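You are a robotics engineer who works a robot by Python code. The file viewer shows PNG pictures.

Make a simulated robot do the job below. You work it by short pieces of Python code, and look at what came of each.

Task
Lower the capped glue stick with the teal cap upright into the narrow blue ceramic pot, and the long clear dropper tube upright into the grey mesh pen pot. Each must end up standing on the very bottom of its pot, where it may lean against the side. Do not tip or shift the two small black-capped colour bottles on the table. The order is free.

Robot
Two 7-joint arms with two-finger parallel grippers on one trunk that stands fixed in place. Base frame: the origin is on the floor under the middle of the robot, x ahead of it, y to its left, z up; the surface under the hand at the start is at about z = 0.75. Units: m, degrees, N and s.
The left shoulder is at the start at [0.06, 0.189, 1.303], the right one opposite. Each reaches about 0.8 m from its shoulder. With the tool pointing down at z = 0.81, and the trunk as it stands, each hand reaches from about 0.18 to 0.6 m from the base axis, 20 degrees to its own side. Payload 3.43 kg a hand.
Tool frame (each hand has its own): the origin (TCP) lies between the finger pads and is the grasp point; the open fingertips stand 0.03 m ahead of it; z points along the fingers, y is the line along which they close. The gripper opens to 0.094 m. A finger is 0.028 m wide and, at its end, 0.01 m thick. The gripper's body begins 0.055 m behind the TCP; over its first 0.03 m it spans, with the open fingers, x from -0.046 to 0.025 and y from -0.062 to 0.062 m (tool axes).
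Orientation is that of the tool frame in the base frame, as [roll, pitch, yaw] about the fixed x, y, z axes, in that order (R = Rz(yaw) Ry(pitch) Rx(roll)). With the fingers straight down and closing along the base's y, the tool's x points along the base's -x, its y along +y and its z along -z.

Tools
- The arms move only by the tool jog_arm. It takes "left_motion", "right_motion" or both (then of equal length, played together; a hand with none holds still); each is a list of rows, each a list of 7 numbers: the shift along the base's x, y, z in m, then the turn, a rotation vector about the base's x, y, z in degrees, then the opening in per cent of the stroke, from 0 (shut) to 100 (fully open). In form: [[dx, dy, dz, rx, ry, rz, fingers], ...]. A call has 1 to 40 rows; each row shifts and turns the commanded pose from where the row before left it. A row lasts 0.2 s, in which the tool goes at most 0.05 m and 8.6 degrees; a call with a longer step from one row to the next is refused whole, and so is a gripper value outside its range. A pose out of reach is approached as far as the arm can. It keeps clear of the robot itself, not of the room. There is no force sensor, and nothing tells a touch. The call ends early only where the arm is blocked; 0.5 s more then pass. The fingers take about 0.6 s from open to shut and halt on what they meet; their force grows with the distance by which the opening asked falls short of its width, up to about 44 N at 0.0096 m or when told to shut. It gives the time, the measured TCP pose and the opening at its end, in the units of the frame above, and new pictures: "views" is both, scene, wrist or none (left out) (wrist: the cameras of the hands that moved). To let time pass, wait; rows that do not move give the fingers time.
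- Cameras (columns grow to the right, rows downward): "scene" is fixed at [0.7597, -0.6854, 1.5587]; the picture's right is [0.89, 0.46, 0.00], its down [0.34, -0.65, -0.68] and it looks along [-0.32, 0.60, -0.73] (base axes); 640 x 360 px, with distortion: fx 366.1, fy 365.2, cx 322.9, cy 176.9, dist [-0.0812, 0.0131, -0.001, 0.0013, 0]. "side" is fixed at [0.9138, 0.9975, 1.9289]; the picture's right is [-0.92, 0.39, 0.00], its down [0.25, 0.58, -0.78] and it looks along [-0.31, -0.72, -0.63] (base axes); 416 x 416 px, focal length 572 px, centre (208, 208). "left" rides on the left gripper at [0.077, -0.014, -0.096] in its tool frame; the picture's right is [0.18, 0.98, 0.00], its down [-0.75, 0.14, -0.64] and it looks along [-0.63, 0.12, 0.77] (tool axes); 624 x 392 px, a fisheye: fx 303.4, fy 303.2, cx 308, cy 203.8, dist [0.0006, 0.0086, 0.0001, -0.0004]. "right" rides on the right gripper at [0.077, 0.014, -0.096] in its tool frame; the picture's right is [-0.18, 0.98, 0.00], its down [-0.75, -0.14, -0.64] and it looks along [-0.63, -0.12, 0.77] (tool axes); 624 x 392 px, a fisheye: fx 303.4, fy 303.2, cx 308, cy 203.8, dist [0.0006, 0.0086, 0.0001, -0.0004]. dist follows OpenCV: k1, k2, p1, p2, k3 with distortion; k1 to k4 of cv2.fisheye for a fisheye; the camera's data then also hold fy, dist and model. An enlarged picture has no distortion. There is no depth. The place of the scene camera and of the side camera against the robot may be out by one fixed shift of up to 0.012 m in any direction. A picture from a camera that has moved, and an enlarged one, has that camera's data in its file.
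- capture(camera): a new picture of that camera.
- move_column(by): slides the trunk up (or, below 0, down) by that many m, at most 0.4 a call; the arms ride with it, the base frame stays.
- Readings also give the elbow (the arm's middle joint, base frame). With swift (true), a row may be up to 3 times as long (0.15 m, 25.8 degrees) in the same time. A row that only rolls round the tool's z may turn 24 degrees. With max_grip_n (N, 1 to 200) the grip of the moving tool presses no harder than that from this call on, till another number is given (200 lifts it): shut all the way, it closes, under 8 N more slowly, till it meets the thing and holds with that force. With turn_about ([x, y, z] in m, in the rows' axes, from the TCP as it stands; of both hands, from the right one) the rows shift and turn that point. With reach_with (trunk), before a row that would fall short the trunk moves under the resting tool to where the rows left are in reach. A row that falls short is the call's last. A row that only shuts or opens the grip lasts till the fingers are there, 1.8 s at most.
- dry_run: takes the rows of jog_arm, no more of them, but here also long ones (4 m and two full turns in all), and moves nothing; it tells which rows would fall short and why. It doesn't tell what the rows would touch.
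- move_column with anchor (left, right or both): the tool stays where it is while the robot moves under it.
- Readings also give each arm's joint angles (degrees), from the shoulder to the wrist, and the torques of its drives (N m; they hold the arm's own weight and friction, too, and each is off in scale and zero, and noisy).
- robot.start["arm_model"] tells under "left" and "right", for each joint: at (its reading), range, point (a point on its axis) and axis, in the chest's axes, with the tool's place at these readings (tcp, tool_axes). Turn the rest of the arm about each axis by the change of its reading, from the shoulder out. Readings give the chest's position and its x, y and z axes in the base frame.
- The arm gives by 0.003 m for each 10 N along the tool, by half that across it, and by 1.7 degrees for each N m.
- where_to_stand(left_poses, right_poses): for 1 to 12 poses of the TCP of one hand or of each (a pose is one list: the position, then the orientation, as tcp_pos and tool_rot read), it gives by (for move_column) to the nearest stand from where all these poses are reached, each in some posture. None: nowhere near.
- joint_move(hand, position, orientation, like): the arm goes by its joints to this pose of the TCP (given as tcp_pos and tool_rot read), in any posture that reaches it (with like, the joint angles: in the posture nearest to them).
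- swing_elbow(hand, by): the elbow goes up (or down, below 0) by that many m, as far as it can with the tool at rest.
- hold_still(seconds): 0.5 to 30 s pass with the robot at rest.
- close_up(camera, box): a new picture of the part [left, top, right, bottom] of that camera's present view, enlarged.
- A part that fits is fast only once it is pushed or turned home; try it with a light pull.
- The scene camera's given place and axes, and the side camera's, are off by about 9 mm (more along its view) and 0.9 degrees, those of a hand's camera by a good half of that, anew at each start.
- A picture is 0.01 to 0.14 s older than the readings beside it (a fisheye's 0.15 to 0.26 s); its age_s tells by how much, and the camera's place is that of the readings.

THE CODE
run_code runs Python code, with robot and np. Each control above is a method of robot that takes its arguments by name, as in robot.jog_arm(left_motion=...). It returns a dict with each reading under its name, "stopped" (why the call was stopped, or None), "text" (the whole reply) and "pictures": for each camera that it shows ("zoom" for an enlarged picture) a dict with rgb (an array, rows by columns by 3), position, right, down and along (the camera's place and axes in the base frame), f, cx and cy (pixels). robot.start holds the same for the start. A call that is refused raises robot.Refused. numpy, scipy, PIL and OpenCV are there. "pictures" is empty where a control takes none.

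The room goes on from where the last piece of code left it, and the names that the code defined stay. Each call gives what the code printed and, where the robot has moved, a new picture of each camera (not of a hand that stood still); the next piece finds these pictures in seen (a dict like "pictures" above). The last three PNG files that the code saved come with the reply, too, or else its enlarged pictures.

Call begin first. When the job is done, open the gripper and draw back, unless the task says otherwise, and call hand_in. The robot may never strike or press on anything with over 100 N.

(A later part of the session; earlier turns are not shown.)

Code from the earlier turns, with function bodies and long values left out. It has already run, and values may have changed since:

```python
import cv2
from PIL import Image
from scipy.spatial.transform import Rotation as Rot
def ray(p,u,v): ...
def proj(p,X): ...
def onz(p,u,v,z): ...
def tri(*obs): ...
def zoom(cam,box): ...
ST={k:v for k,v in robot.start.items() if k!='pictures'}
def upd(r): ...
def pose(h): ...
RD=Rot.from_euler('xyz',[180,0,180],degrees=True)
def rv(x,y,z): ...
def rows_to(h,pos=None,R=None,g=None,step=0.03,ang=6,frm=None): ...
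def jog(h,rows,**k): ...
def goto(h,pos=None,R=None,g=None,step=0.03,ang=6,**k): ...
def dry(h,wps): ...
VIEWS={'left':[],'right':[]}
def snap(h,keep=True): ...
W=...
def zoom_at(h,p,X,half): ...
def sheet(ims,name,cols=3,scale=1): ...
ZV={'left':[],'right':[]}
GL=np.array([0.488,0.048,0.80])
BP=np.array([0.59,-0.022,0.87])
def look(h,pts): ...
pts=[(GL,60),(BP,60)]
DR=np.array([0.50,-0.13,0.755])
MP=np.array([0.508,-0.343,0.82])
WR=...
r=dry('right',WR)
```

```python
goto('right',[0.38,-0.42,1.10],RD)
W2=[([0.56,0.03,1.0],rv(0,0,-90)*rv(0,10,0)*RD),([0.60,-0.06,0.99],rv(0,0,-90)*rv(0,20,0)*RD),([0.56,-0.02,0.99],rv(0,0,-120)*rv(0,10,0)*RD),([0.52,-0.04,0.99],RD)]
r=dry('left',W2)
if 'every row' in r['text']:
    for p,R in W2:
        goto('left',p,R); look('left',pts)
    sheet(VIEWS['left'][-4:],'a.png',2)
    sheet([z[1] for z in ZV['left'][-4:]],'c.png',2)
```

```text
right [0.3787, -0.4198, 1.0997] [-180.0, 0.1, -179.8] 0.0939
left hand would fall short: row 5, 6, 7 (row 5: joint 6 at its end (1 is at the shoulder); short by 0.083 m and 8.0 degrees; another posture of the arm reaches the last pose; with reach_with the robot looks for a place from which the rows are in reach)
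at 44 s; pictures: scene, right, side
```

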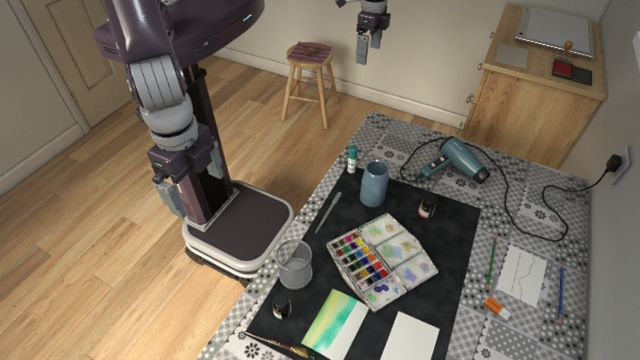

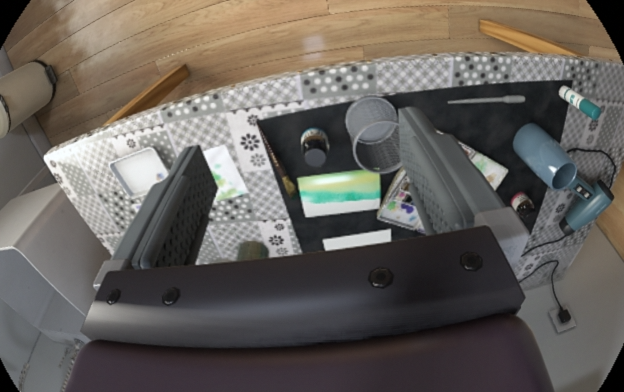

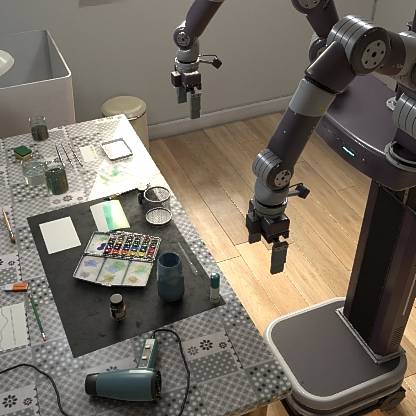

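```python
snap('right')
W2=[([0.56,0.03,1.0],rv(0,0,-90)*RD),([0.58,-0.04,0.99],rv(0,0,-140)*rv(0,20,0)*RD),([0.54,-0.03,0.98],rv(0,0,-140)*rv(0,5,0)*RD),([0.52,-0.04,0.99],rv(0,0,-10)*RD)]
r=dry('left',W2)
if 'every row' in r['text']:
    for p,R in W2:
        goto('left',p,R); look('left',pts); print(ST['left_joint angles'])
    sheet(VIEWS['left'][-4:],'a.png',2)
    sheet([z[1] for z in ZV['left'][-4:]],'c.png',2)
```

```text
every row is in reach
left [0.5609, 0.0284, 1.0014] [-179.6, -0.1, 90.1] 0.0942
[-17.7, 64.4, 13.5, 56.2, 0.0, 46.0, -72.1]
left [0.5787, -0.0403, 0.9905] [-179.8, -19.8, 39.6] 0.0942
[-30.4, 71.6, 11.2, 48.9, -27.0, 44.6, -91.1]
left [0.5393, -0.0299, 0.9797] [179.6, -5.2, 40.0] 0.0942
[-26.1, 66.1, 13.8, 57.6, -7.0, 40.2, -108.5]
left [0.5204, -0.039, 0.9902] [-179.7, -0.3, 170.0] 0.0942
[-26.2, 62.6, 16.2, 58.8, 0.5, 42.5, 15.7]
at 58 s; pictures: scene, left, side, a.png, c.png
```

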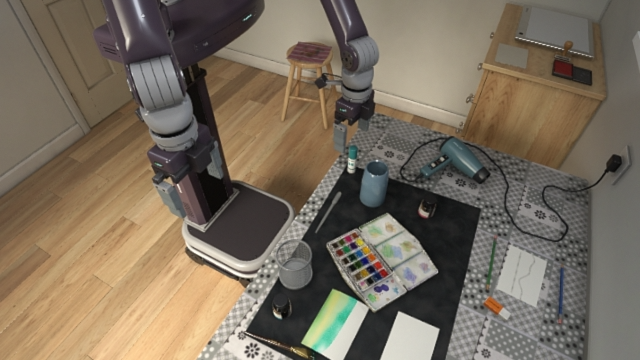

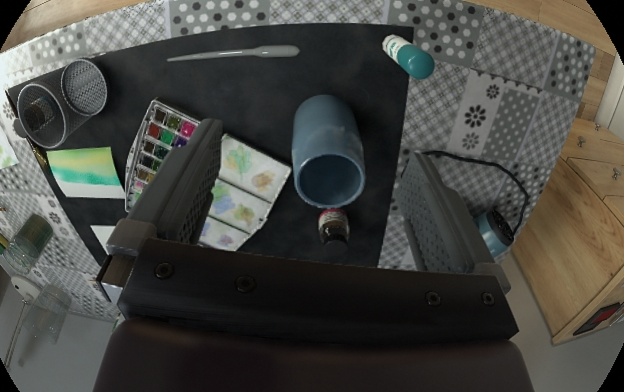

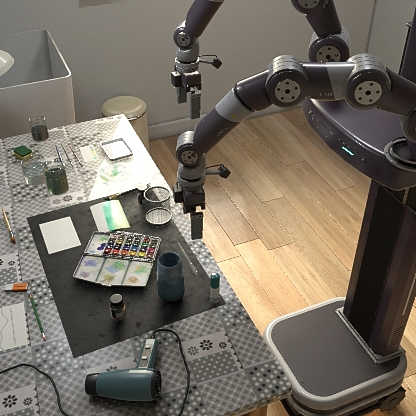

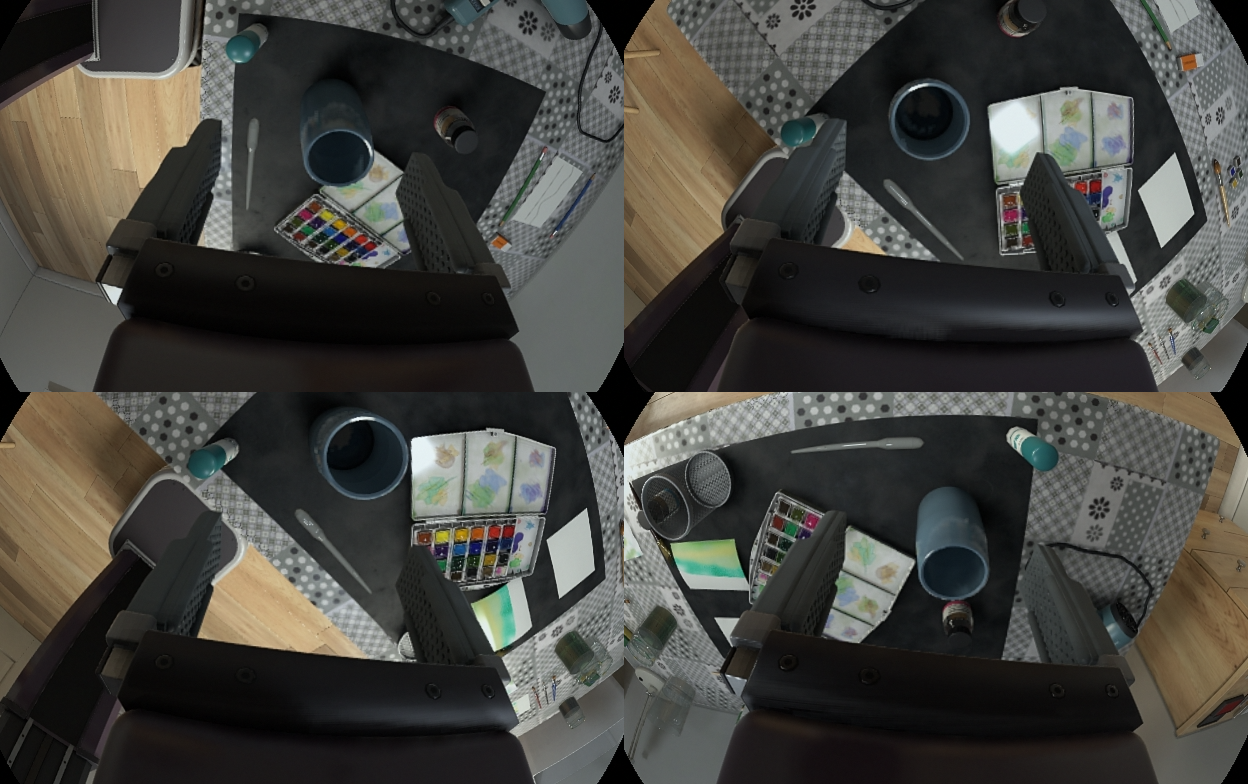

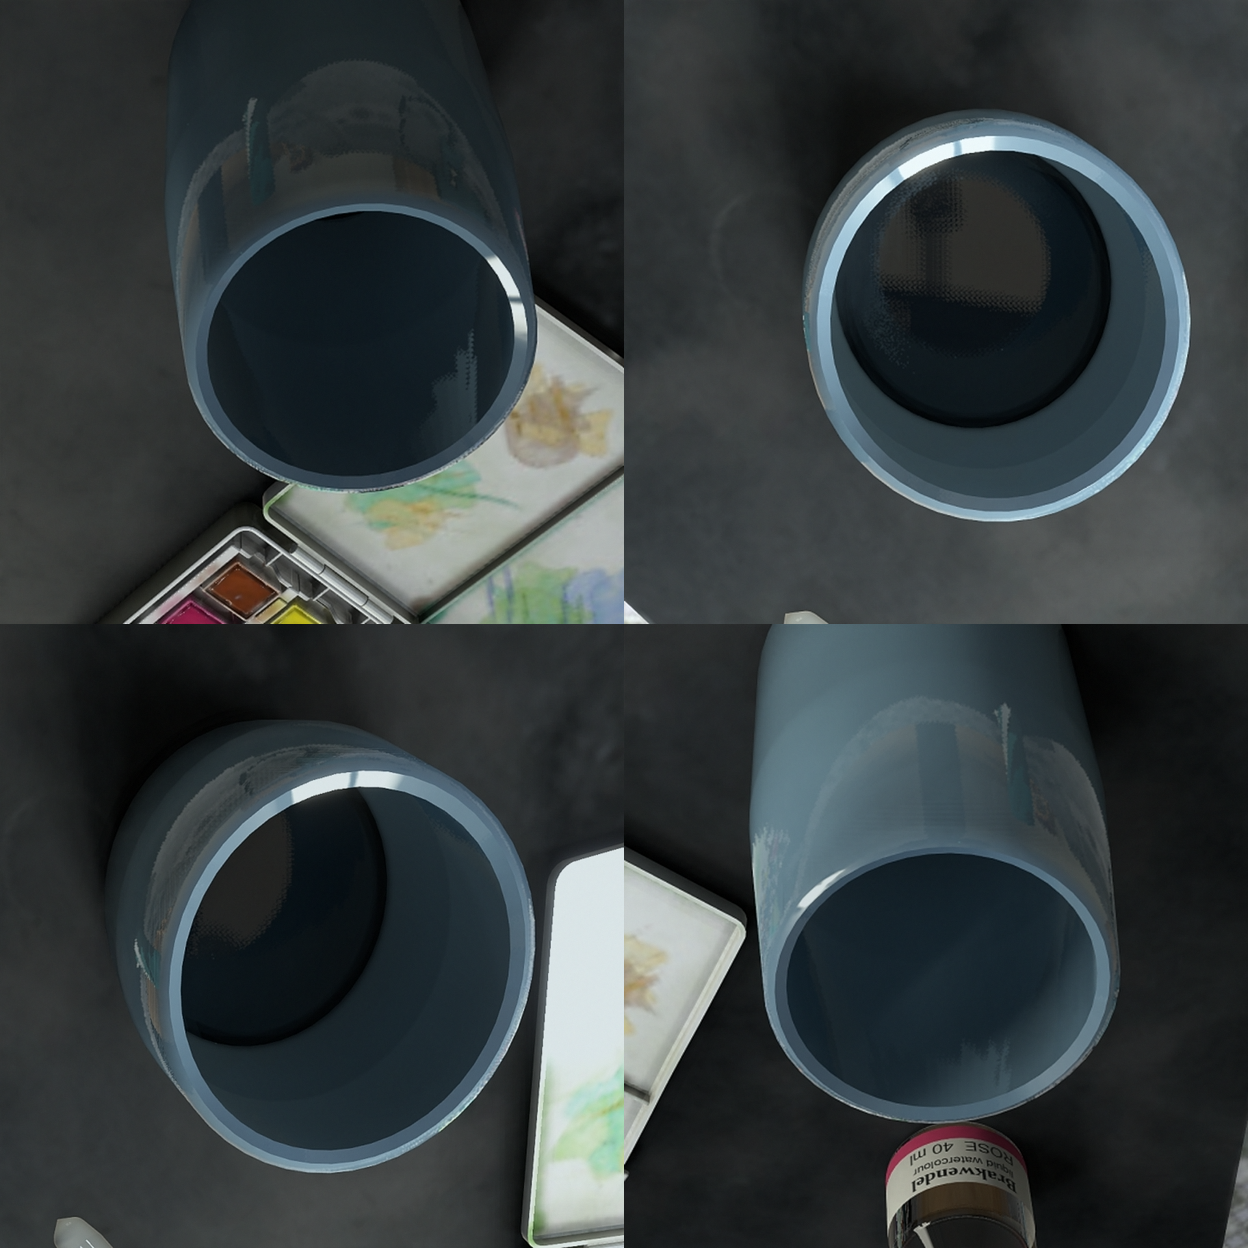

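```python
from scipy.optimize import least_squares
from scipy.sparse import lil_matrix
def camrays(p,uv):
    uv=np.atleast_2d(uv).astype(float)
    xd=(uv[:,0]-p['cx'])/p['f']; yd=(uv[:,1]-p['cy'])/p.get('fy',p['f'])
    if p.get('model')=='fisheye':
        td=np.hypot(xd,yd);k=p['dist'];t=td.copy()
        for i in range(20): t=td/(1+k[0]*t**2+k[1]*t**4+k[2]*t**6+k[3]*t**8)
        s=np.sin(t)/np.maximum(td,1e-9);c=np.stack([xd*s,yd*s,np.cos(t)],1)
    else: c=np.stack([xd,yd,np.ones_like(xd)],1)
    d=c@np.array([p['right'],p['down'],p['along']])
    return d/np.linalg.norm(d,axis=1,keepdims=True)
MASK={}
for h,poly in {'left':[(0,392),(95,392),(95,250),(160,150),(205,112),(228,115),(226,190),(212,240),(410,262),(390,190),(410,145),(435,155),(515,262),(530,392)],'right':[(60,392),(80,290),(135,200),(188,138),(205,145),(226,190),(200,258),(420,228),(393,165),(393,102),(420,102),(535,215),(560,392)]}.items():
    m=np.full((392,624),255,np.uint8);cv2.fillPoly(m,[np.array(poly,np.int32)],0)
    yy,xx=np.mgrid[:392,:624];m[np.hypot(xx-308,yy-203.8)>310]=0
    MASK[h]=cv2.erode(m,np.ones((5,5),np.uint8))
res=0.0008;X0,Y0=0.42,-0.55;NX,NY=600,1100
gx,gy=np.meshgrid(X0+res*np.arange(NX),Y0+res*np.arange(NY),indexing='ij')
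G=np.stack([gx.ravel(),gy.ravel(),np.full(gx.size,0.752)],1)
sift=cv2.SIFT_create(contrastThreshold=0.02)
AV=[]
for h in('left','right'):
    for p in VIEWS[h][(1 if h=='left' else 0):]:
        uv=proj(p,G).astype(np.float32).reshape(NX,NY,2)
        g=cv2.cvtColor(p['rgb'],cv2.COLOR_RGB2GRAY)
        im=cv2.remap(g,uv[...,0],uv[...,1],cv2.INTER_CUBIC)
        mk=cv2.remap(MASK[h],uv[...,0],uv[...,1],cv2.INTER_NEAREST)
        dist=np.linalg.norm(G-p['position'],axis=1).reshape(NX,NY)
        mk[dist>0.62]=0
        mk=cv2.erode(mk,np.ones((9,9),np.uint8))
        im=cv2.createCLAHE(2.0,(8,8)).apply(im)
        kp,de=sift.detectAndCompute(im,mk)
        xy=np.array([[X0+res*k.pt[1],Y0+res*k.pt[0],0.752] for k in kp])
        d=xy-p['position'];d/=np.linalg.norm(d,axis=1,keepdims=True)
        AV.append(dict(h=h,p=p,xy=xy,d=d,de=de,ang=np.array([k.angle for k in kp]),sz=np.array([k.size for k in kp])))
print([len(a['xy']) for a in AV])
M=[]
for i in range(len(AV)):
    for j in range(i):
        a,b=AV[i],AV[j]
        D=np.sqrt(np.maximum((a['de']**2).sum(1)[:,None]+(b['de']**2).sum(1)[None]-2*a['de']@b['de'].T,0))
        S=np.linalg.norm(a['xy'][:,None]-b['xy'][None],axis=2)
        da=np.abs((a['ang'][:,None]-b['ang'][None]+180)%360-180)
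        D[(S>0.022)|(da>20)]=999
        k=D.argmin(1);Ds=np.sort(D,1)
        ok=(Ds[:,0]<200)&(Ds[:,0]<0.7*Ds[:,1])&(D.argmin(0)[k]==np.arange(len(k)))
        for u in np.where(ok)[0]: M.append((i,u,j,k[u]))
M=np.array(M);print(len(M))
```

```text
[2320, 4159, 3778, 3136, 3999, 3056, 2475, 2208, 2692, 2517, 4628, 1884, 3347, 2002, 1867, 1484, 1732, 1881, 2421, 2266, 1042]
46838
at 58 s; pictures: none, as the robot has not moved
```

```python
rng=np.random.default_rng(0)
# balance pairs
sel=[]
key=M[:,0]*100+M[:,2]
for k in np.unique(key):
    id=np.where(key==k)[0]; sel+=list(rng.permutation(id)[:60])
Ms=M[sel];print(len(Ms))
I,J=Ms[:,0],Ms[:,2]
dI=np.array([AV[i]['d'][u] for i,u in Ms[:,:2]]);dJ=np.array([AV[i]['d'][u] for i,u in Ms[:,2:]])
xyI=np.array([AV[i]['xy'][u] for i,u in Ms[:,:2]])
onpl=((xyI[:,0]>0.43)&(xyI[:,0]<0.46))|((xyI[:,1]>0.085)&(xyI[:,1]<0.27)&(xyI[:,0]<0.58)&(xyI[:,0]>0.43))
print(onpl.sum())
PR=Rot.concatenate([a['p']['pose'][1] for a in AV]);PC=np.array([a['p']['position'] for a in AV]);HI=np.array([a['h']=='right' for a in AV]).astype(int)
n=len(AV)
def unpack(x):
    he=x[:12].reshape(2,6);nz=x[13:].reshape(n,6)
    C=PC+PR.apply(he[HI,:3])+nz[:,:3]
    Q=Rot.from_rotvec(nz[:,3:])*Rot.from_rotvec(PR.apply(he[HI,3:]))
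    return C,Q.as_matrix()
def dat(x):
    C,Q=unpack(x)
    a=np.einsum('nij,nj->ni',Q[I],dI);b=np.einsum('nij,nj->ni',Q[J],dJ)
    nn=np.cross(a,b);nl=np.linalg.norm(nn,axis=1)
    e=((C[I]-C[J])*nn).sum(1)/nl
    z=x[12]
    A=C[I]+a*((z-C[I,2])/a[:,2])[:,None];B=C[J]+b*((z-C[J,2])/b[:,2])[:,None]
    return e,(A-B)[onpl,:2]
def fun(x,s):
    e,pl=dat(x);r=np.r_[e,pl.ravel()]/s
    r=np.sign(r)*np.sqrt(np.log1p(r*r))*0.5
    he=x[:12].reshape(2,6);nz=x[13:].reshape(n,6)
    return np.r_[r,he[:,:3].ravel()/0.005,he[:,3:].ravel()/0.01,nz[:,:3].ravel()/0.0005,nz[:,3:].ravel()/0.002]
x=np.zeros(13+6*n);x[12]=0.752
for s in(0.004,0.0012,0.0006):
    sol=least_squares(fun,x,args=(s,),x_scale=0.001,max_nfev=25);x=sol.x
    e,pl=dat(x);print(s,np.median(abs(e)),np.median(abs(pl)),x[12])
    print(x[:12].reshape(2,6)*[1000,1000,1000,57.3,57.3,57.3])
print((x[13:].reshape(n,6)*[1000,1000,1000,57.3,57.3,57.3]).round(2))
cov=np.linalg.inv(sol.jac.T@sol.jac);print(np.sqrt(np.diag(cov))[:13])
XS=x.copy()
```

```text
11014
5156
0.004 0.00021659323956554492 0.0001931596168400218 0.7476867329845588
[[ 1.3357 -2.724  -2.3965  0.0197 -0.1555  0.2727]
 [-6.2802  3.3389  0.3022 -0.0039 -0.1593  0.2559]]
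0.0012 0.00016880001478660904 0.00013888130977296465 0.7483815674618898
[[ 1.3106 -2.861  -3.155   0.013  -0.1389  0.2393]
 [-6.3578  3.3464 -0.2201 -0.0089 -0.16    0.2259]]
0.0006 0.00015952663921667848 0.00013028488862953241 0.7486086651994751
[[ 1.3564 -2.9682 -3.3387 -0.0004 -0.1412  0.2299]
 [-6.4375  3.3045 -0.315  -0.0238 -0.1547  0.2137]]
[[ 0.27  0.6   1.14 -0.02 -0.09  0.09]
 [-0.42 -0.7   0.08  0.    0.04 -0.1 ]
 [-0.03  0.28  0.51  0.06 -0.12 -0.02]
 [-0.07  0.09 -0.95 -0.   -0.    0.09]
 [ 0.32  0.45 -0.73  0.15  0.07  0.06]
 [ 0.47  0.09 -0.41 -0.    0.01  0.08]
 [-0.37 -0.27 -0.03  0.02  0.04 -0.06]
 [-0.78 -0.68  0.68 -0.06  0.08  0.03]
 [ 0.41 -0.77 -0.1   0.02  0.01 -0.06]
 [ 0.07 -0.16  0.11 -0.02  0.04 -0.06]
 [-0.38 -0.04 -0.2   0.04 -0.   -0.03]
 [-0.13  0.6   0.32  0.   -0.01 -0.02]
 [-0.09  0.72  0.3   0.06  0.02 -0.02]
 [ 0.71  0.51 -0.15  0.11 -0.02  0.04]
 [ 0.53 -0.83  0.08 -0.06 -0.06  0.03]
 [ 0.13  0.02  0.01 -0.03 -0.08 -0.05]
 [-0.39 -0.38  0.17 -0.02  0.03  0.04]
 [-0.43 -0.11  0.19  0.02  0.03  0.02]
 [ 0.13  0.28 -0.28  0.02  0.01  0.04]
 [-0.23 -0.1  -0.22 -0.04 -0.01 -0.04]
 [ 0.28  0.39 -0.52  0.08 -0.01 -0.03]]
[0.0003 0.0003 0.001  0.0007 0.0008 0.0012 0.0003 0.0003 0.001  0.0007
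 0.0008 0.0012 0.0011]
at 58 s; pictures: none, as the robot has not moved
```

```python
HE={'left':XS[:6],'right':XS[6:12]}
NZ={}
for a,nz in zip(AV,XS[13:].reshape(n,6)): NZ[tuple(a['p']['pose'][0])]=nz
def fix(p,h):
    P,R=p['pose'];he=HE[h];nz=NZ.get(tuple(P),np.zeros(6))
    Q=Rot.from_rotvec(nz[3:])*Rot.from_rotvec(R.apply(he[3:]))
    q=dict(p);q['position']=p['position']+R.apply(he[:3])+nz[:3]
    for k in('right','down','along'):q[k]=Q.apply(p[k])
    return q
LZ=[[fix(z,'left') for z in zz] for zz in ZV['left']]
RZ=[[fix(z,'right') for z in zz] for zz in ZV['right']]
print(len(LZ))
def fitcirc(obs,x0):
    def f(x):
        r=[]
        for p,uvs in obs:
            for u,v in uvs:
                X=onz(p,u,v,x[2]);r.append(np.hypot(X[0]-x[0],X[1]-x[1])-x[3])
        return np.array(r)
    s=least_squares(f,x0,x_scale=0.001);return s.x,np.abs(s.fun).max()
o=[(LZ[7][1],[(363,210),(207,355),(350,476),(515,325)]),
   (LZ[8][1],[(985-624,150),(832-624,315),(1005-624,497),(1168-624,325)]),
   (LZ[9][1],[(360,786-624),(181,985-624),(330,1150-624),(511,945-624)]),
   (LZ[10][1],[(945-624,853-624),(787-624,985-624),(940-624,1106-624),(1096-624,970-624)])]
print('inner rim',fitcirc(o,[0.59,-0.02,0.87,0.027]))
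o=[(LZ[8][1],[(1111-624,280),(975-624,428),(1075-624,383),(880-624,391),(1085-624,194)]),(LZ[9][1],[(387,880-624),(245,1046-624),(340,997-624),(375,812-624)])]
print('bottom',fitcirc(o,[0.59,-0.02,0.76,0.03]))
sheet([LZ[i][0] for i in(1,2,3,4,7,10)],'a.png',3)
```

```text
11
inner rim (array([ 0.5958, -0.0244,  0.8757,  0.0271]), np.float64(0.0011005929206742947))
bottom (array([ 0.5954, -0.0245,  0.7543,  0.0341]), np.float64(0.0003757636937294015))
at 58 s; pictures: a.png
```

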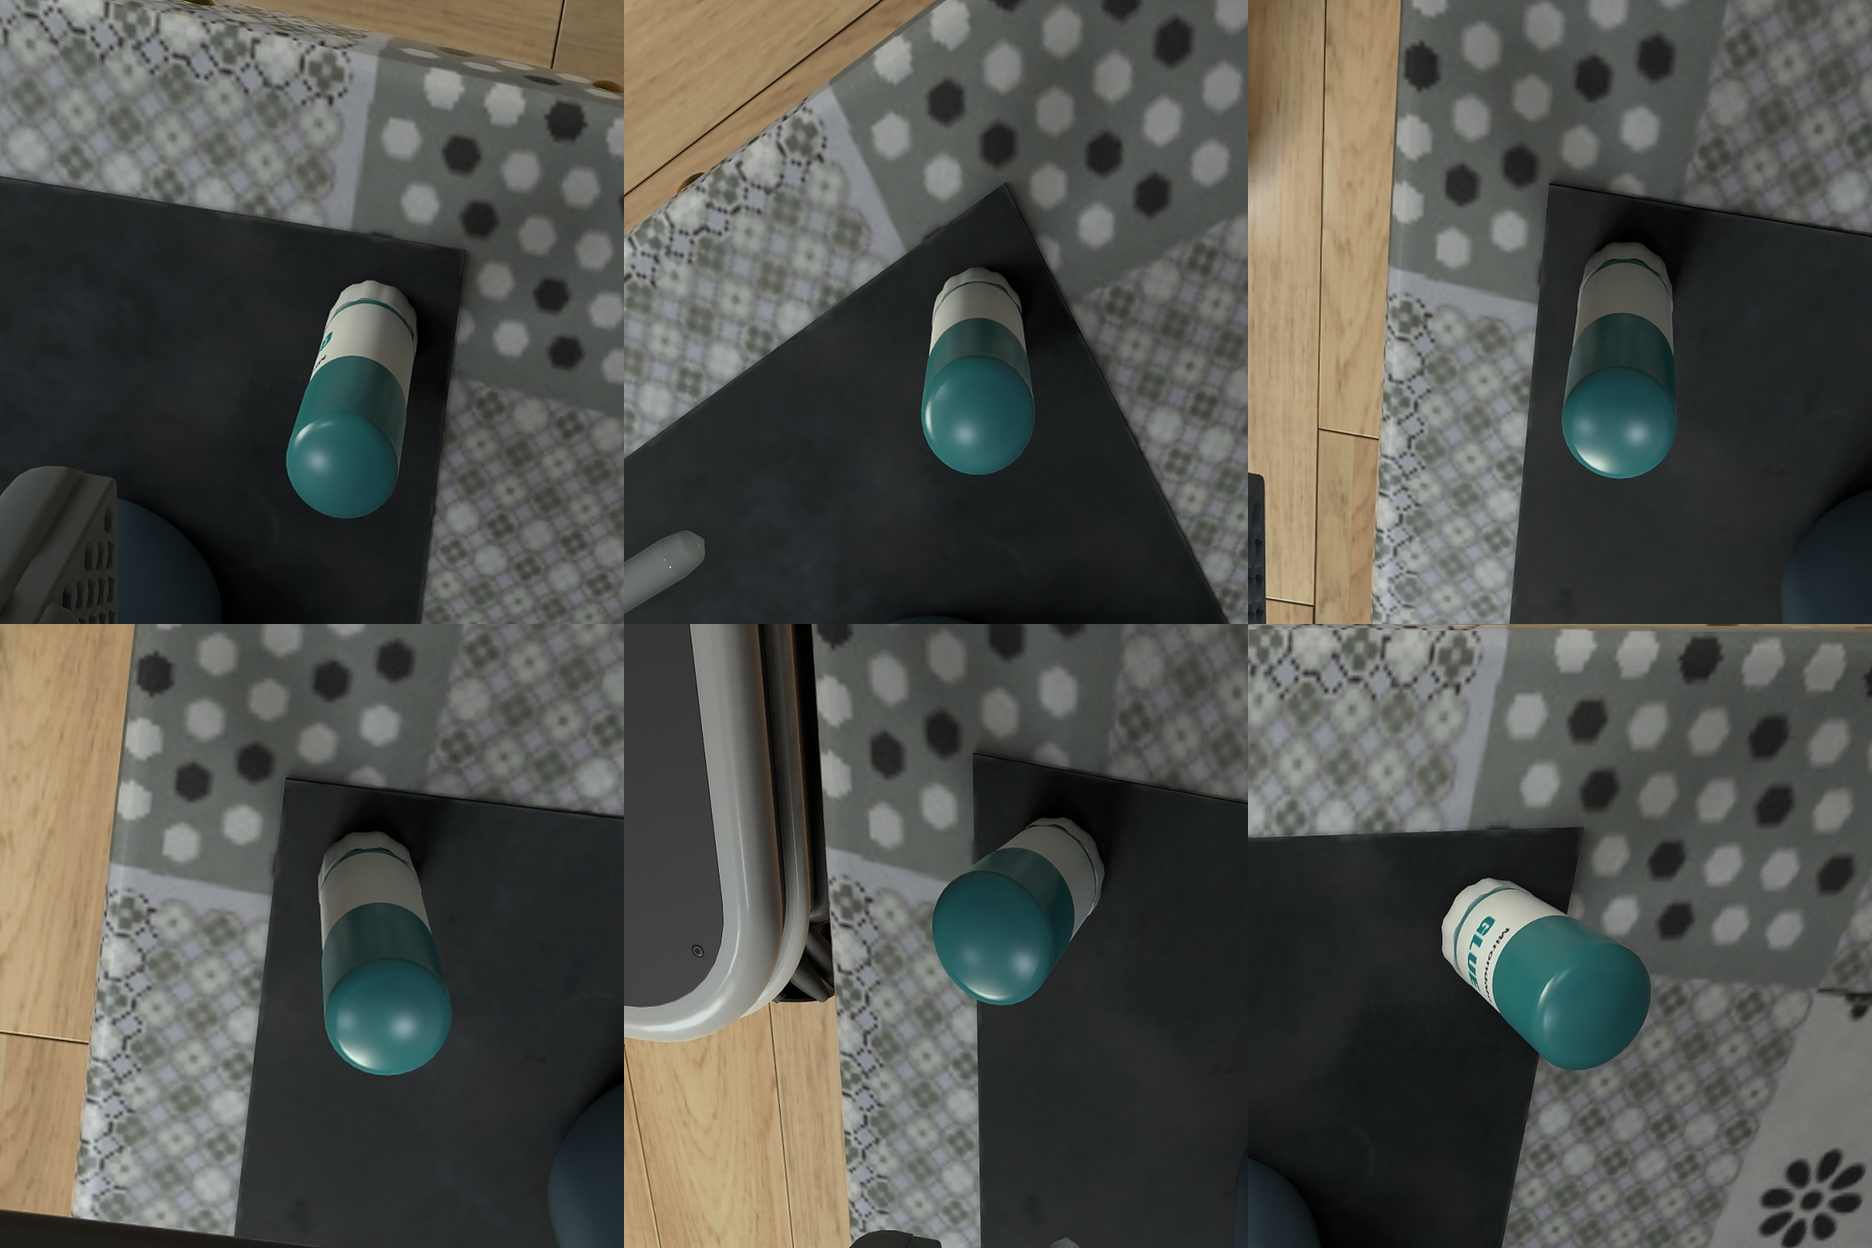

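```python
o=[(LZ[1][0],[(287,460),(345,518),(398,478)]),(LZ[2][0],[(922-624,415),(978-624,474),(1035-624,415)]),(LZ[3][0],[(1562-1248,422),(1620-1248,478),(1677-1248,422)]),(LZ[4][0],[(325,1015-624),(388,1075-624),(451,1012-624)]),(LZ[7][0],[(932-624,930-624),(998-624,1005-624),(1050-624,972-624)]),(LZ[10][0],[(1650-1248,990-624),(1580-1248,1070-624),(1632-1248,1046-624)])]
print('cap shoulder',fitcirc(o,[0.49,0.05,0.84,0.012]))
o=[(LZ[1][0],[(372,281)]),(LZ[2][0],[(978-624,267)]),(LZ[3][0],[(1627-1248,242)]),(LZ[4][0],[(366,831-624)]),(LZ[7][0],[(1080-624,825-624)]),(LZ[10][0],[(1465-1248,889-624)])]
print('base',fitcirc(o,[0.49,0.05,0.75,0.012]))
print('mat corner',tri((LZ[1][0],465,250),(LZ[2][0],1005-624,183),(LZ[3][0],1549-1248,184),(LZ[4][0],286,779-624),(LZ[7][0],974-624,754-624),(LZ[10][0],1583-1248,827-624)))
pr=snap('right')
z1=fix(zoom_at('right',pr,GL,30),'right')
pl=snap('left',False)
z2=zoom('side',[160,160,240,250]); z3=zoom('scene',[315,90,395,180])
sheet([z1,z2,z3],'a.png',3)
```

```text
cap shoulder (array([0.4965, 0.0505, 0.8463, 0.0125]), np.float64(0.000860181037461924))
base (array([0.4961, 0.0499, 0.7577, 0.0135]), np.float64(0.0003630471580496359))
mat corner (array([0.4724, 0.0721, 0.7513]), [0.0011, 0.0004, 0.0004, 0.0007, 0.0008, 0.0004])
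at 59 s; pictures: scene, side, a.png
```

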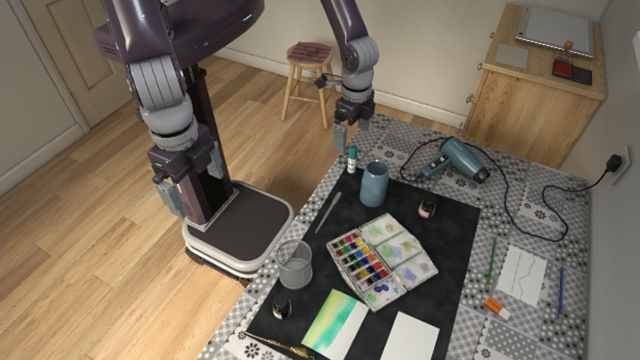

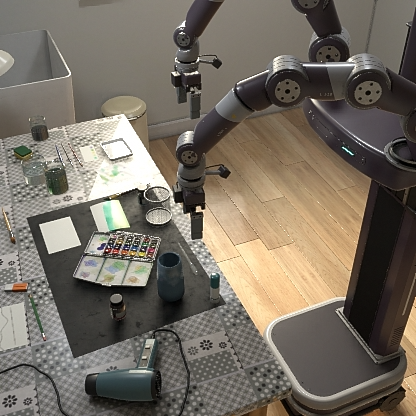

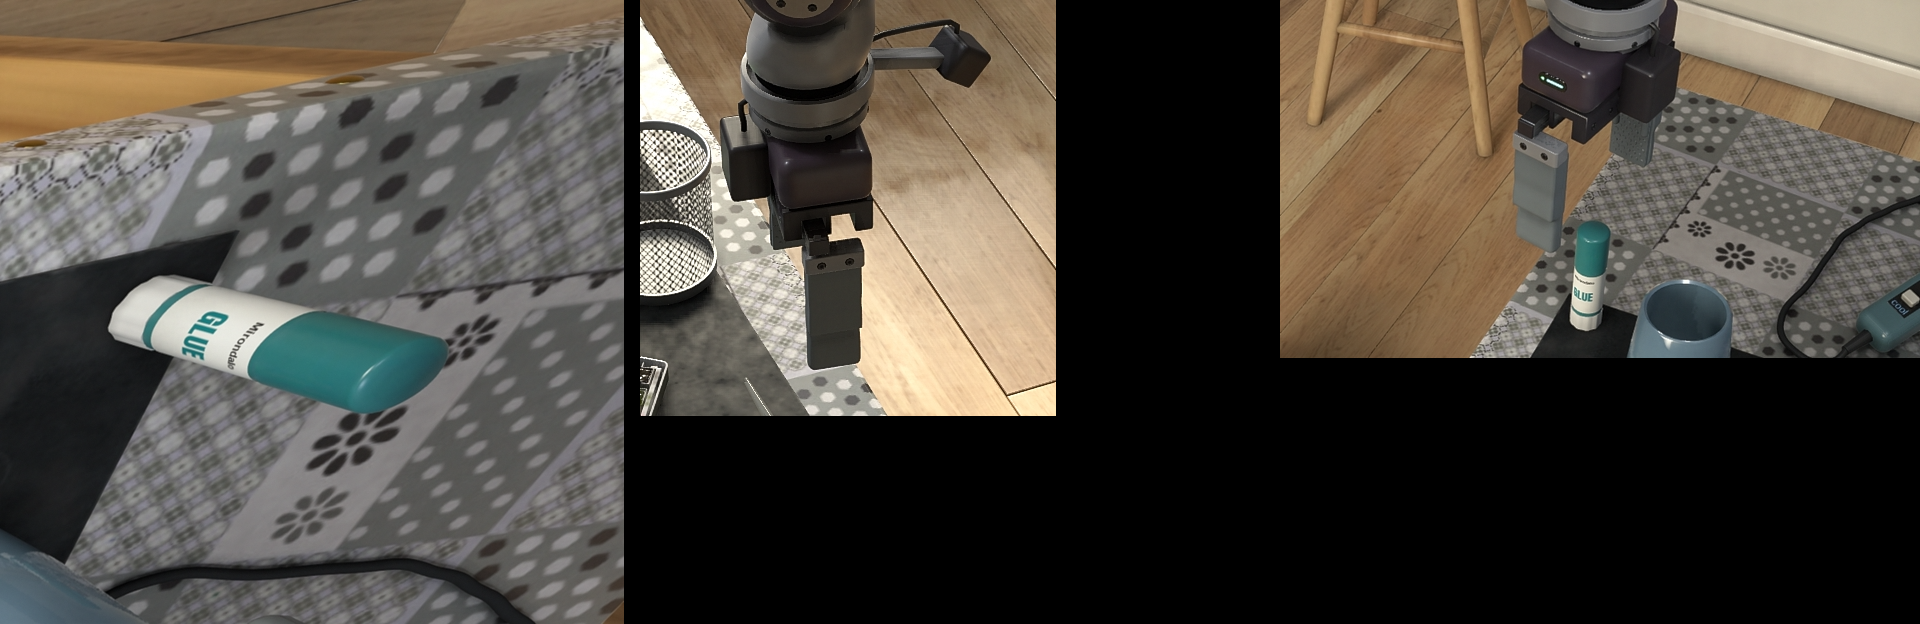

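```python
goto('left',[0.45,0.0,1.03],rv(0,0,-90)*RD,g=27)
Rr=rv(0,0,90)*rv(0,-35,0)*RD
r=dry('right',[([0.44,-0.25,1.05],rv(0,0,90)*RD),([0.44,-0.13,1.0],Rr)])
if 'every row' in r['text']:
    goto('right',[0.44,-0.25,1.05],rv(0,0,90)*RD); goto('right',[0.44,-0.13,1.0],Rr)
pr=snap('right',False); pl=snap('left',False)
P,R=pose('left')
zf=fix(zoom_at('right',pr,P+R.apply([0,0,0.0]),55),'right')
zo=fix(zoom_at('left',pl,P+R.apply([0.014,0,0.0]),80),'left')
sheet([zf,zo],'a.png',2,1.5);print(ST['left_finger_gap'])
```

```text
left [0.4495, -0.0001, 1.0308] [179.8, 0.2, 89.9] 0.0255
every row is in reach
right [0.4412, -0.2515, 1.05] [179.6, -0.2, -89.9] 0.0939
right [0.4386, -0.1298, 0.9989] [-179.6, 34.9, -89.7] 0.0939
0.0255
at 69 s; pictures: scene, right, left, side, a.png
```

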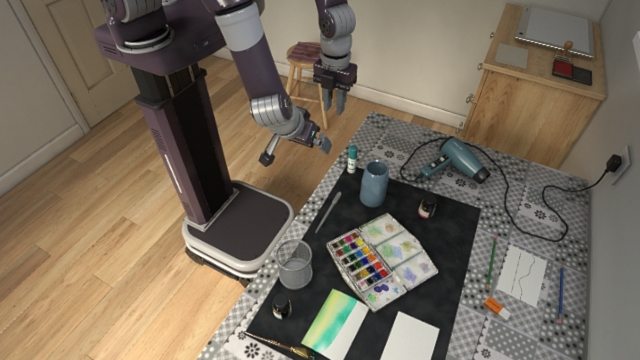

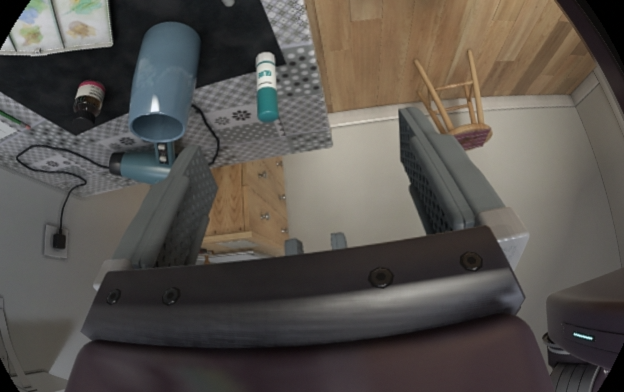

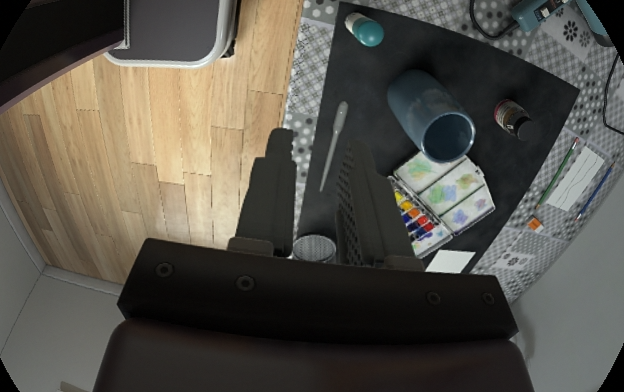

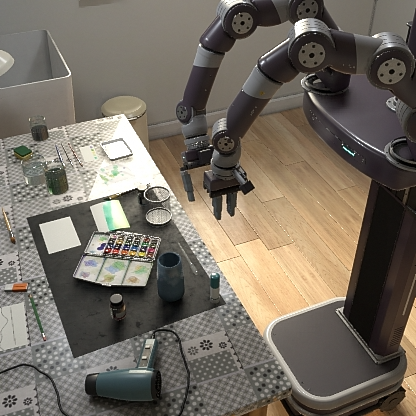

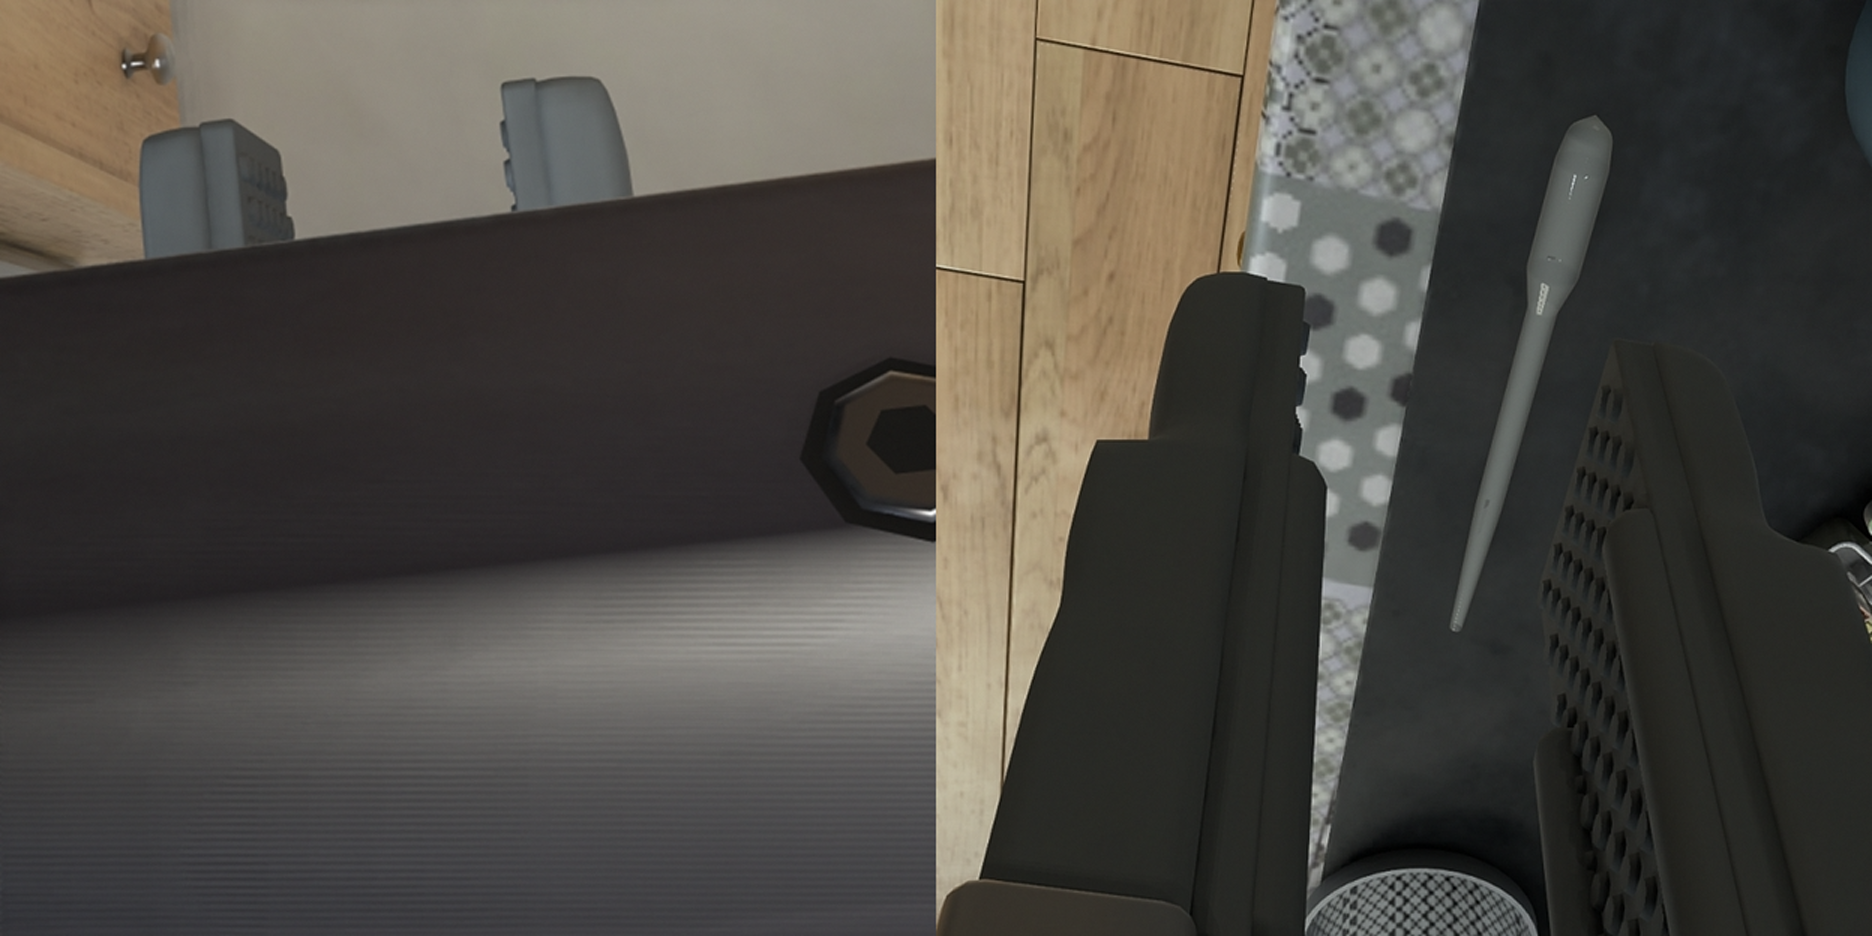

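```python
goto('right',[0.445,-0.13,1.07],Rr)
pr=snap('right',False)
P,R=pose('left')
zf=fix(zoom_at('right',pr,P+R.apply([0,0,0.0]),55),'right')
sheet([zf],'a.png',1,2)
```

```text
right [0.4455, -0.1302, 1.0697] [179.9, 35.2, -90.2] 0.0939
at 70 s; pictures: scene, right, side, a.png
```

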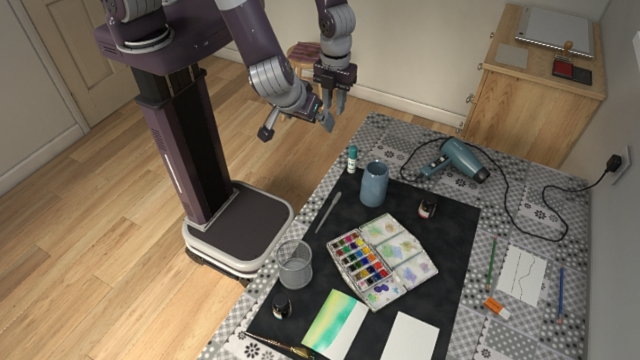

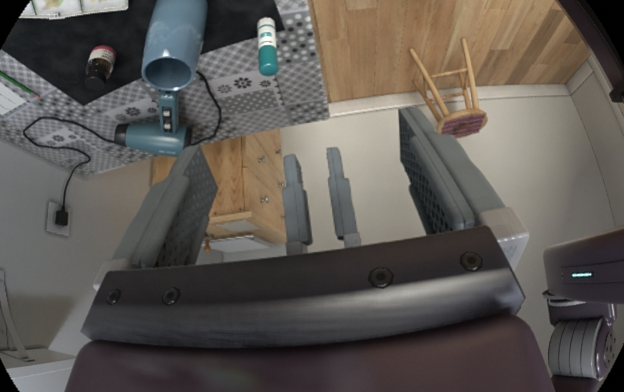

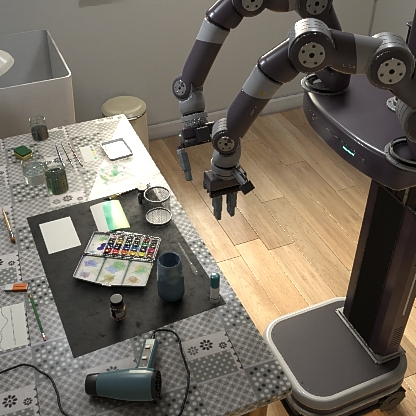

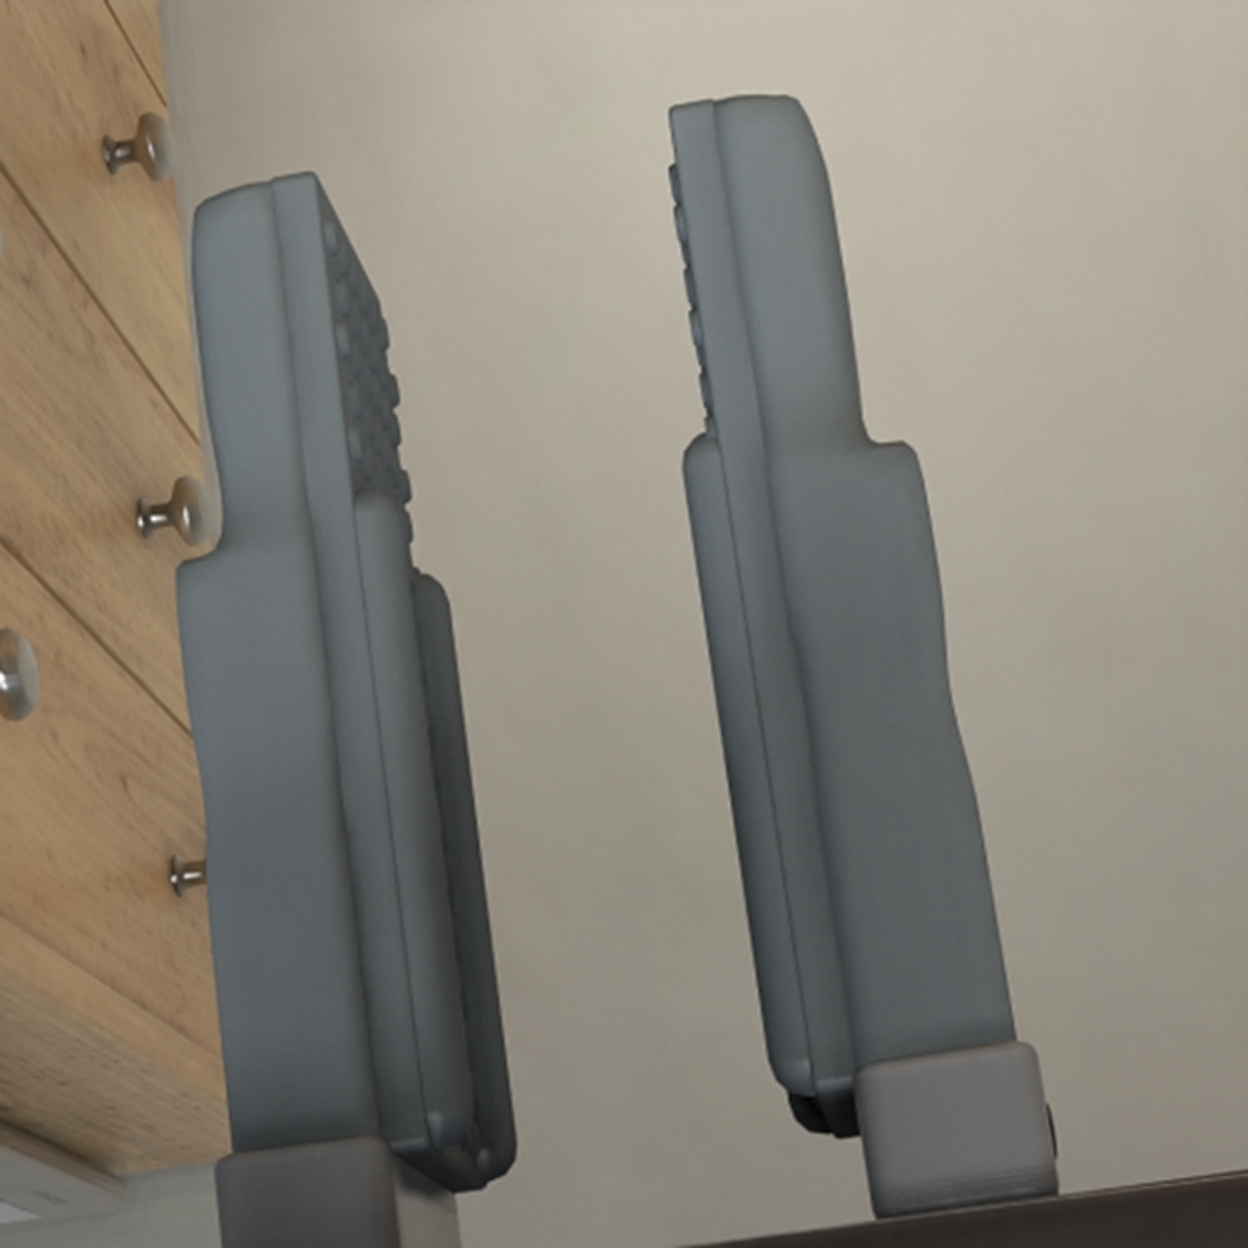

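```python
def on_tool_plane(p,u,v,h,x0,ps=None):
    P,R=ps or pose(h);o,d=ray(p,u,v);o=R.inv().apply(o-P);d=R.inv().apply(d)
    return (o+d*(x0-o[0])/d[0])*1000
for nm,(u,v) in dict(Ltipin=(316,174),Ltipout=(197,207),Lout=(193,260),Lout2=(222,535),Lstep=(177,570),Lrail=(380,497),Rtipin=(671,107),Rtipout=(797,99),Rout=(828,180),Rout2=(864,425),Rstep=(915,450),Rrail=(684,460),Rin2=(720,440)).items():
    print(nm,on_tool_plane(zf,u/2,v/2,'left',-0.013).round(1))
print(tri((zf,316/2,174/2),(zo,(1270-936)/1.5,0)) if 0 else '')
for nm,(u,v) in dict(a=(1303,287),b=(1195,282),c=(1150,437),d=(1098,441),e=(1615,342),f=(1715,360),g=(1765,525),farcorner=(1541,595)).items():
    print(nm,on_tool_plane(zo,(u-936)/1.5,v/1.5,'left',0.013 if nm!='farcorner' else -0.013).round(1))
# dense rim edge fit
from scipy.ndimage import map_coordinates,gaussian_filter
c0=np.array([0.5958,-0.0244,0.8757]);obs=[]
for i in(2,5,7,8,9,10):
    p=LZ[i][1];g=gaussian_filter(p['rgb'].astype(float).mean(2),0.8);pts_=[]
    for a in np.linspace(0,2*np.pi,72,endpoint=False):
        rr=np.linspace(0.0252,0.0285,67)
        uv=proj(p,c0+np.stack([rr*np.cos(a),rr*np.sin(a),0*rr],1))
        gg=np.gradient(map_coordinates(g,[uv[:,1],uv[:,0]],order=1));k=gg.argmax()
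        if gg[k]>0.7 and 2<k<64: pts_.append(uv[k])
    obs.append((p,pts_));print(i,len(pts_),end=' ')
    xy=np.array([onz(p,u,v,c0[2])[:2] for u,v in pts_])
    s=least_squares(lambda x:np.hypot(*(xy-x[:2]).T)-x[2],[0.596,-0.024,0.027],loss='cauchy',f_scale=0.0001,x_scale=0.001);print(s.x,np.median(abs(s.fun)))
```

```text
Ltipin [-13.   14.4  30.3]
Ltipout [-13.   23.9  29.3]
Lout [-13.   24.6  25.1]
Lout2 [-13.   24.7   2.9]
Lstep [-13.   28.3   0.7]
Lrail [-13.   12.5   3.8]
Rtipin [-13.  -13.   30.5]
Rtipout [-13.  -22.4  29.4]
Rout [-13.  -23.7  22.5]
Rout2 [-13.  -23.5   3.1]
Rstep [-13.  -26.8   0.6]
Rrail [-13.  -10.2   2.7]
Rin2 [-13.  -13.    3.8]

a [ 13.  -11.1  28.7]
b [ 13.  -20.1  26.3]
c [ 13.  -21.1   1.5]
d [ 13.  -24.6  -0.1]
e [13.  16.1 28.3]
f [13.  25.1 28. ]
g [13.  25.   2.6]
farcorner [-13.   15.8  26. ]
2 70 [ 0.596  -0.0237  0.0271] 3.567180420648193e-05
5 60 [ 0.5949 -0.0234  0.0271] 2.9476915416873015e-05
7 72 [ 0.5959 -0.024   0.0271] 2.6840493997858442e-05
8 72 [ 0.5953 -0.025   0.0271] 2.191180083347538e-05
9 72 [ 0.5956 -0.0249  0.0271] 2.091798627700328e-05
10 70 [ 0.5957 -0.0235  0.0271] 2.6327865184075025e-05
at 70 s; pictures: none, as the robot has not moved
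```

```python
for p in VIEWS['left'][:5]+[pl]:
    P,R=p['pose'];print(R.inv().apply(p['position']-P),R.inv().apply(p['along']))
goto('right',[0.445,-0.13,1.0],Rr)
pr=snap('right',False)
zg=fix(zoom_at('right',pr,[0.4963,0.0503,0.81],45),'right')
def circ(c,r,n=60):
    a=np.linspace(0,2*np.pi,n);return np.array(c)+r*np.stack([np.cos(a),np.sin(a),0*a],1)
def draw(p,curves,s=2,gain=1.0):
    im=cv2.resize(p['rgb'],None,fx=s,fy=s,interpolation=cv2.INTER_CUBIC)
    im=(255*(im/255.)**(1/gain)).astype(np.uint8)
    cols=[(255,0,0),(255,255,0),(255,0,255),(0,255,0),(0,128,255)]
    for i,c in enumerate(curves):
        uv=((proj(p,c)+0.5)*s-0.5)
        cv2.polylines(im,[(uv*16).astype(np.int32)],False,cols[i%5],1,cv2.LINE_AA,4)
    return im
g0=np.array([0.4963,0.0503,0])
sheet([draw(zg,[circ(g0+[0,0,0.751],0.013),circ(g0+[0,0,0.8463],0.0125),circ(g0+[0,0,0.851],0.001)])],'a.png',1)
goto('right',[0.44,-0.25,1.05],rv(0,0,90)*RD)
```

```text
[ 0.0764 -0.0137 -0.0957] [-0.6317  0.1154  0.7666]
[ 0.0763 -0.0137 -0.0958] [-0.6315  0.1154  0.7667]
[ 0.0752 -0.0127 -0.0972] [-0.6313  0.1161  0.7667]
[ 0.0761 -0.014  -0.0962] [-0.6301  0.118   0.7676]
[ 0.0757 -0.0136 -0.0981] [-0.6309  0.1185  0.7668]
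[ 0.0752 -0.0128 -0.0968] [-0.6315  0.1185  0.7663]
right [0.4449, -0.1301, 1.0] [179.8, 35.1, -90.0] 0.0939
right [0.4403, -0.2513, 1.0502] [-179.9, 0.0, -89.8] 0.0939
at 73 s; pictures: scene, right, side, a.png
```

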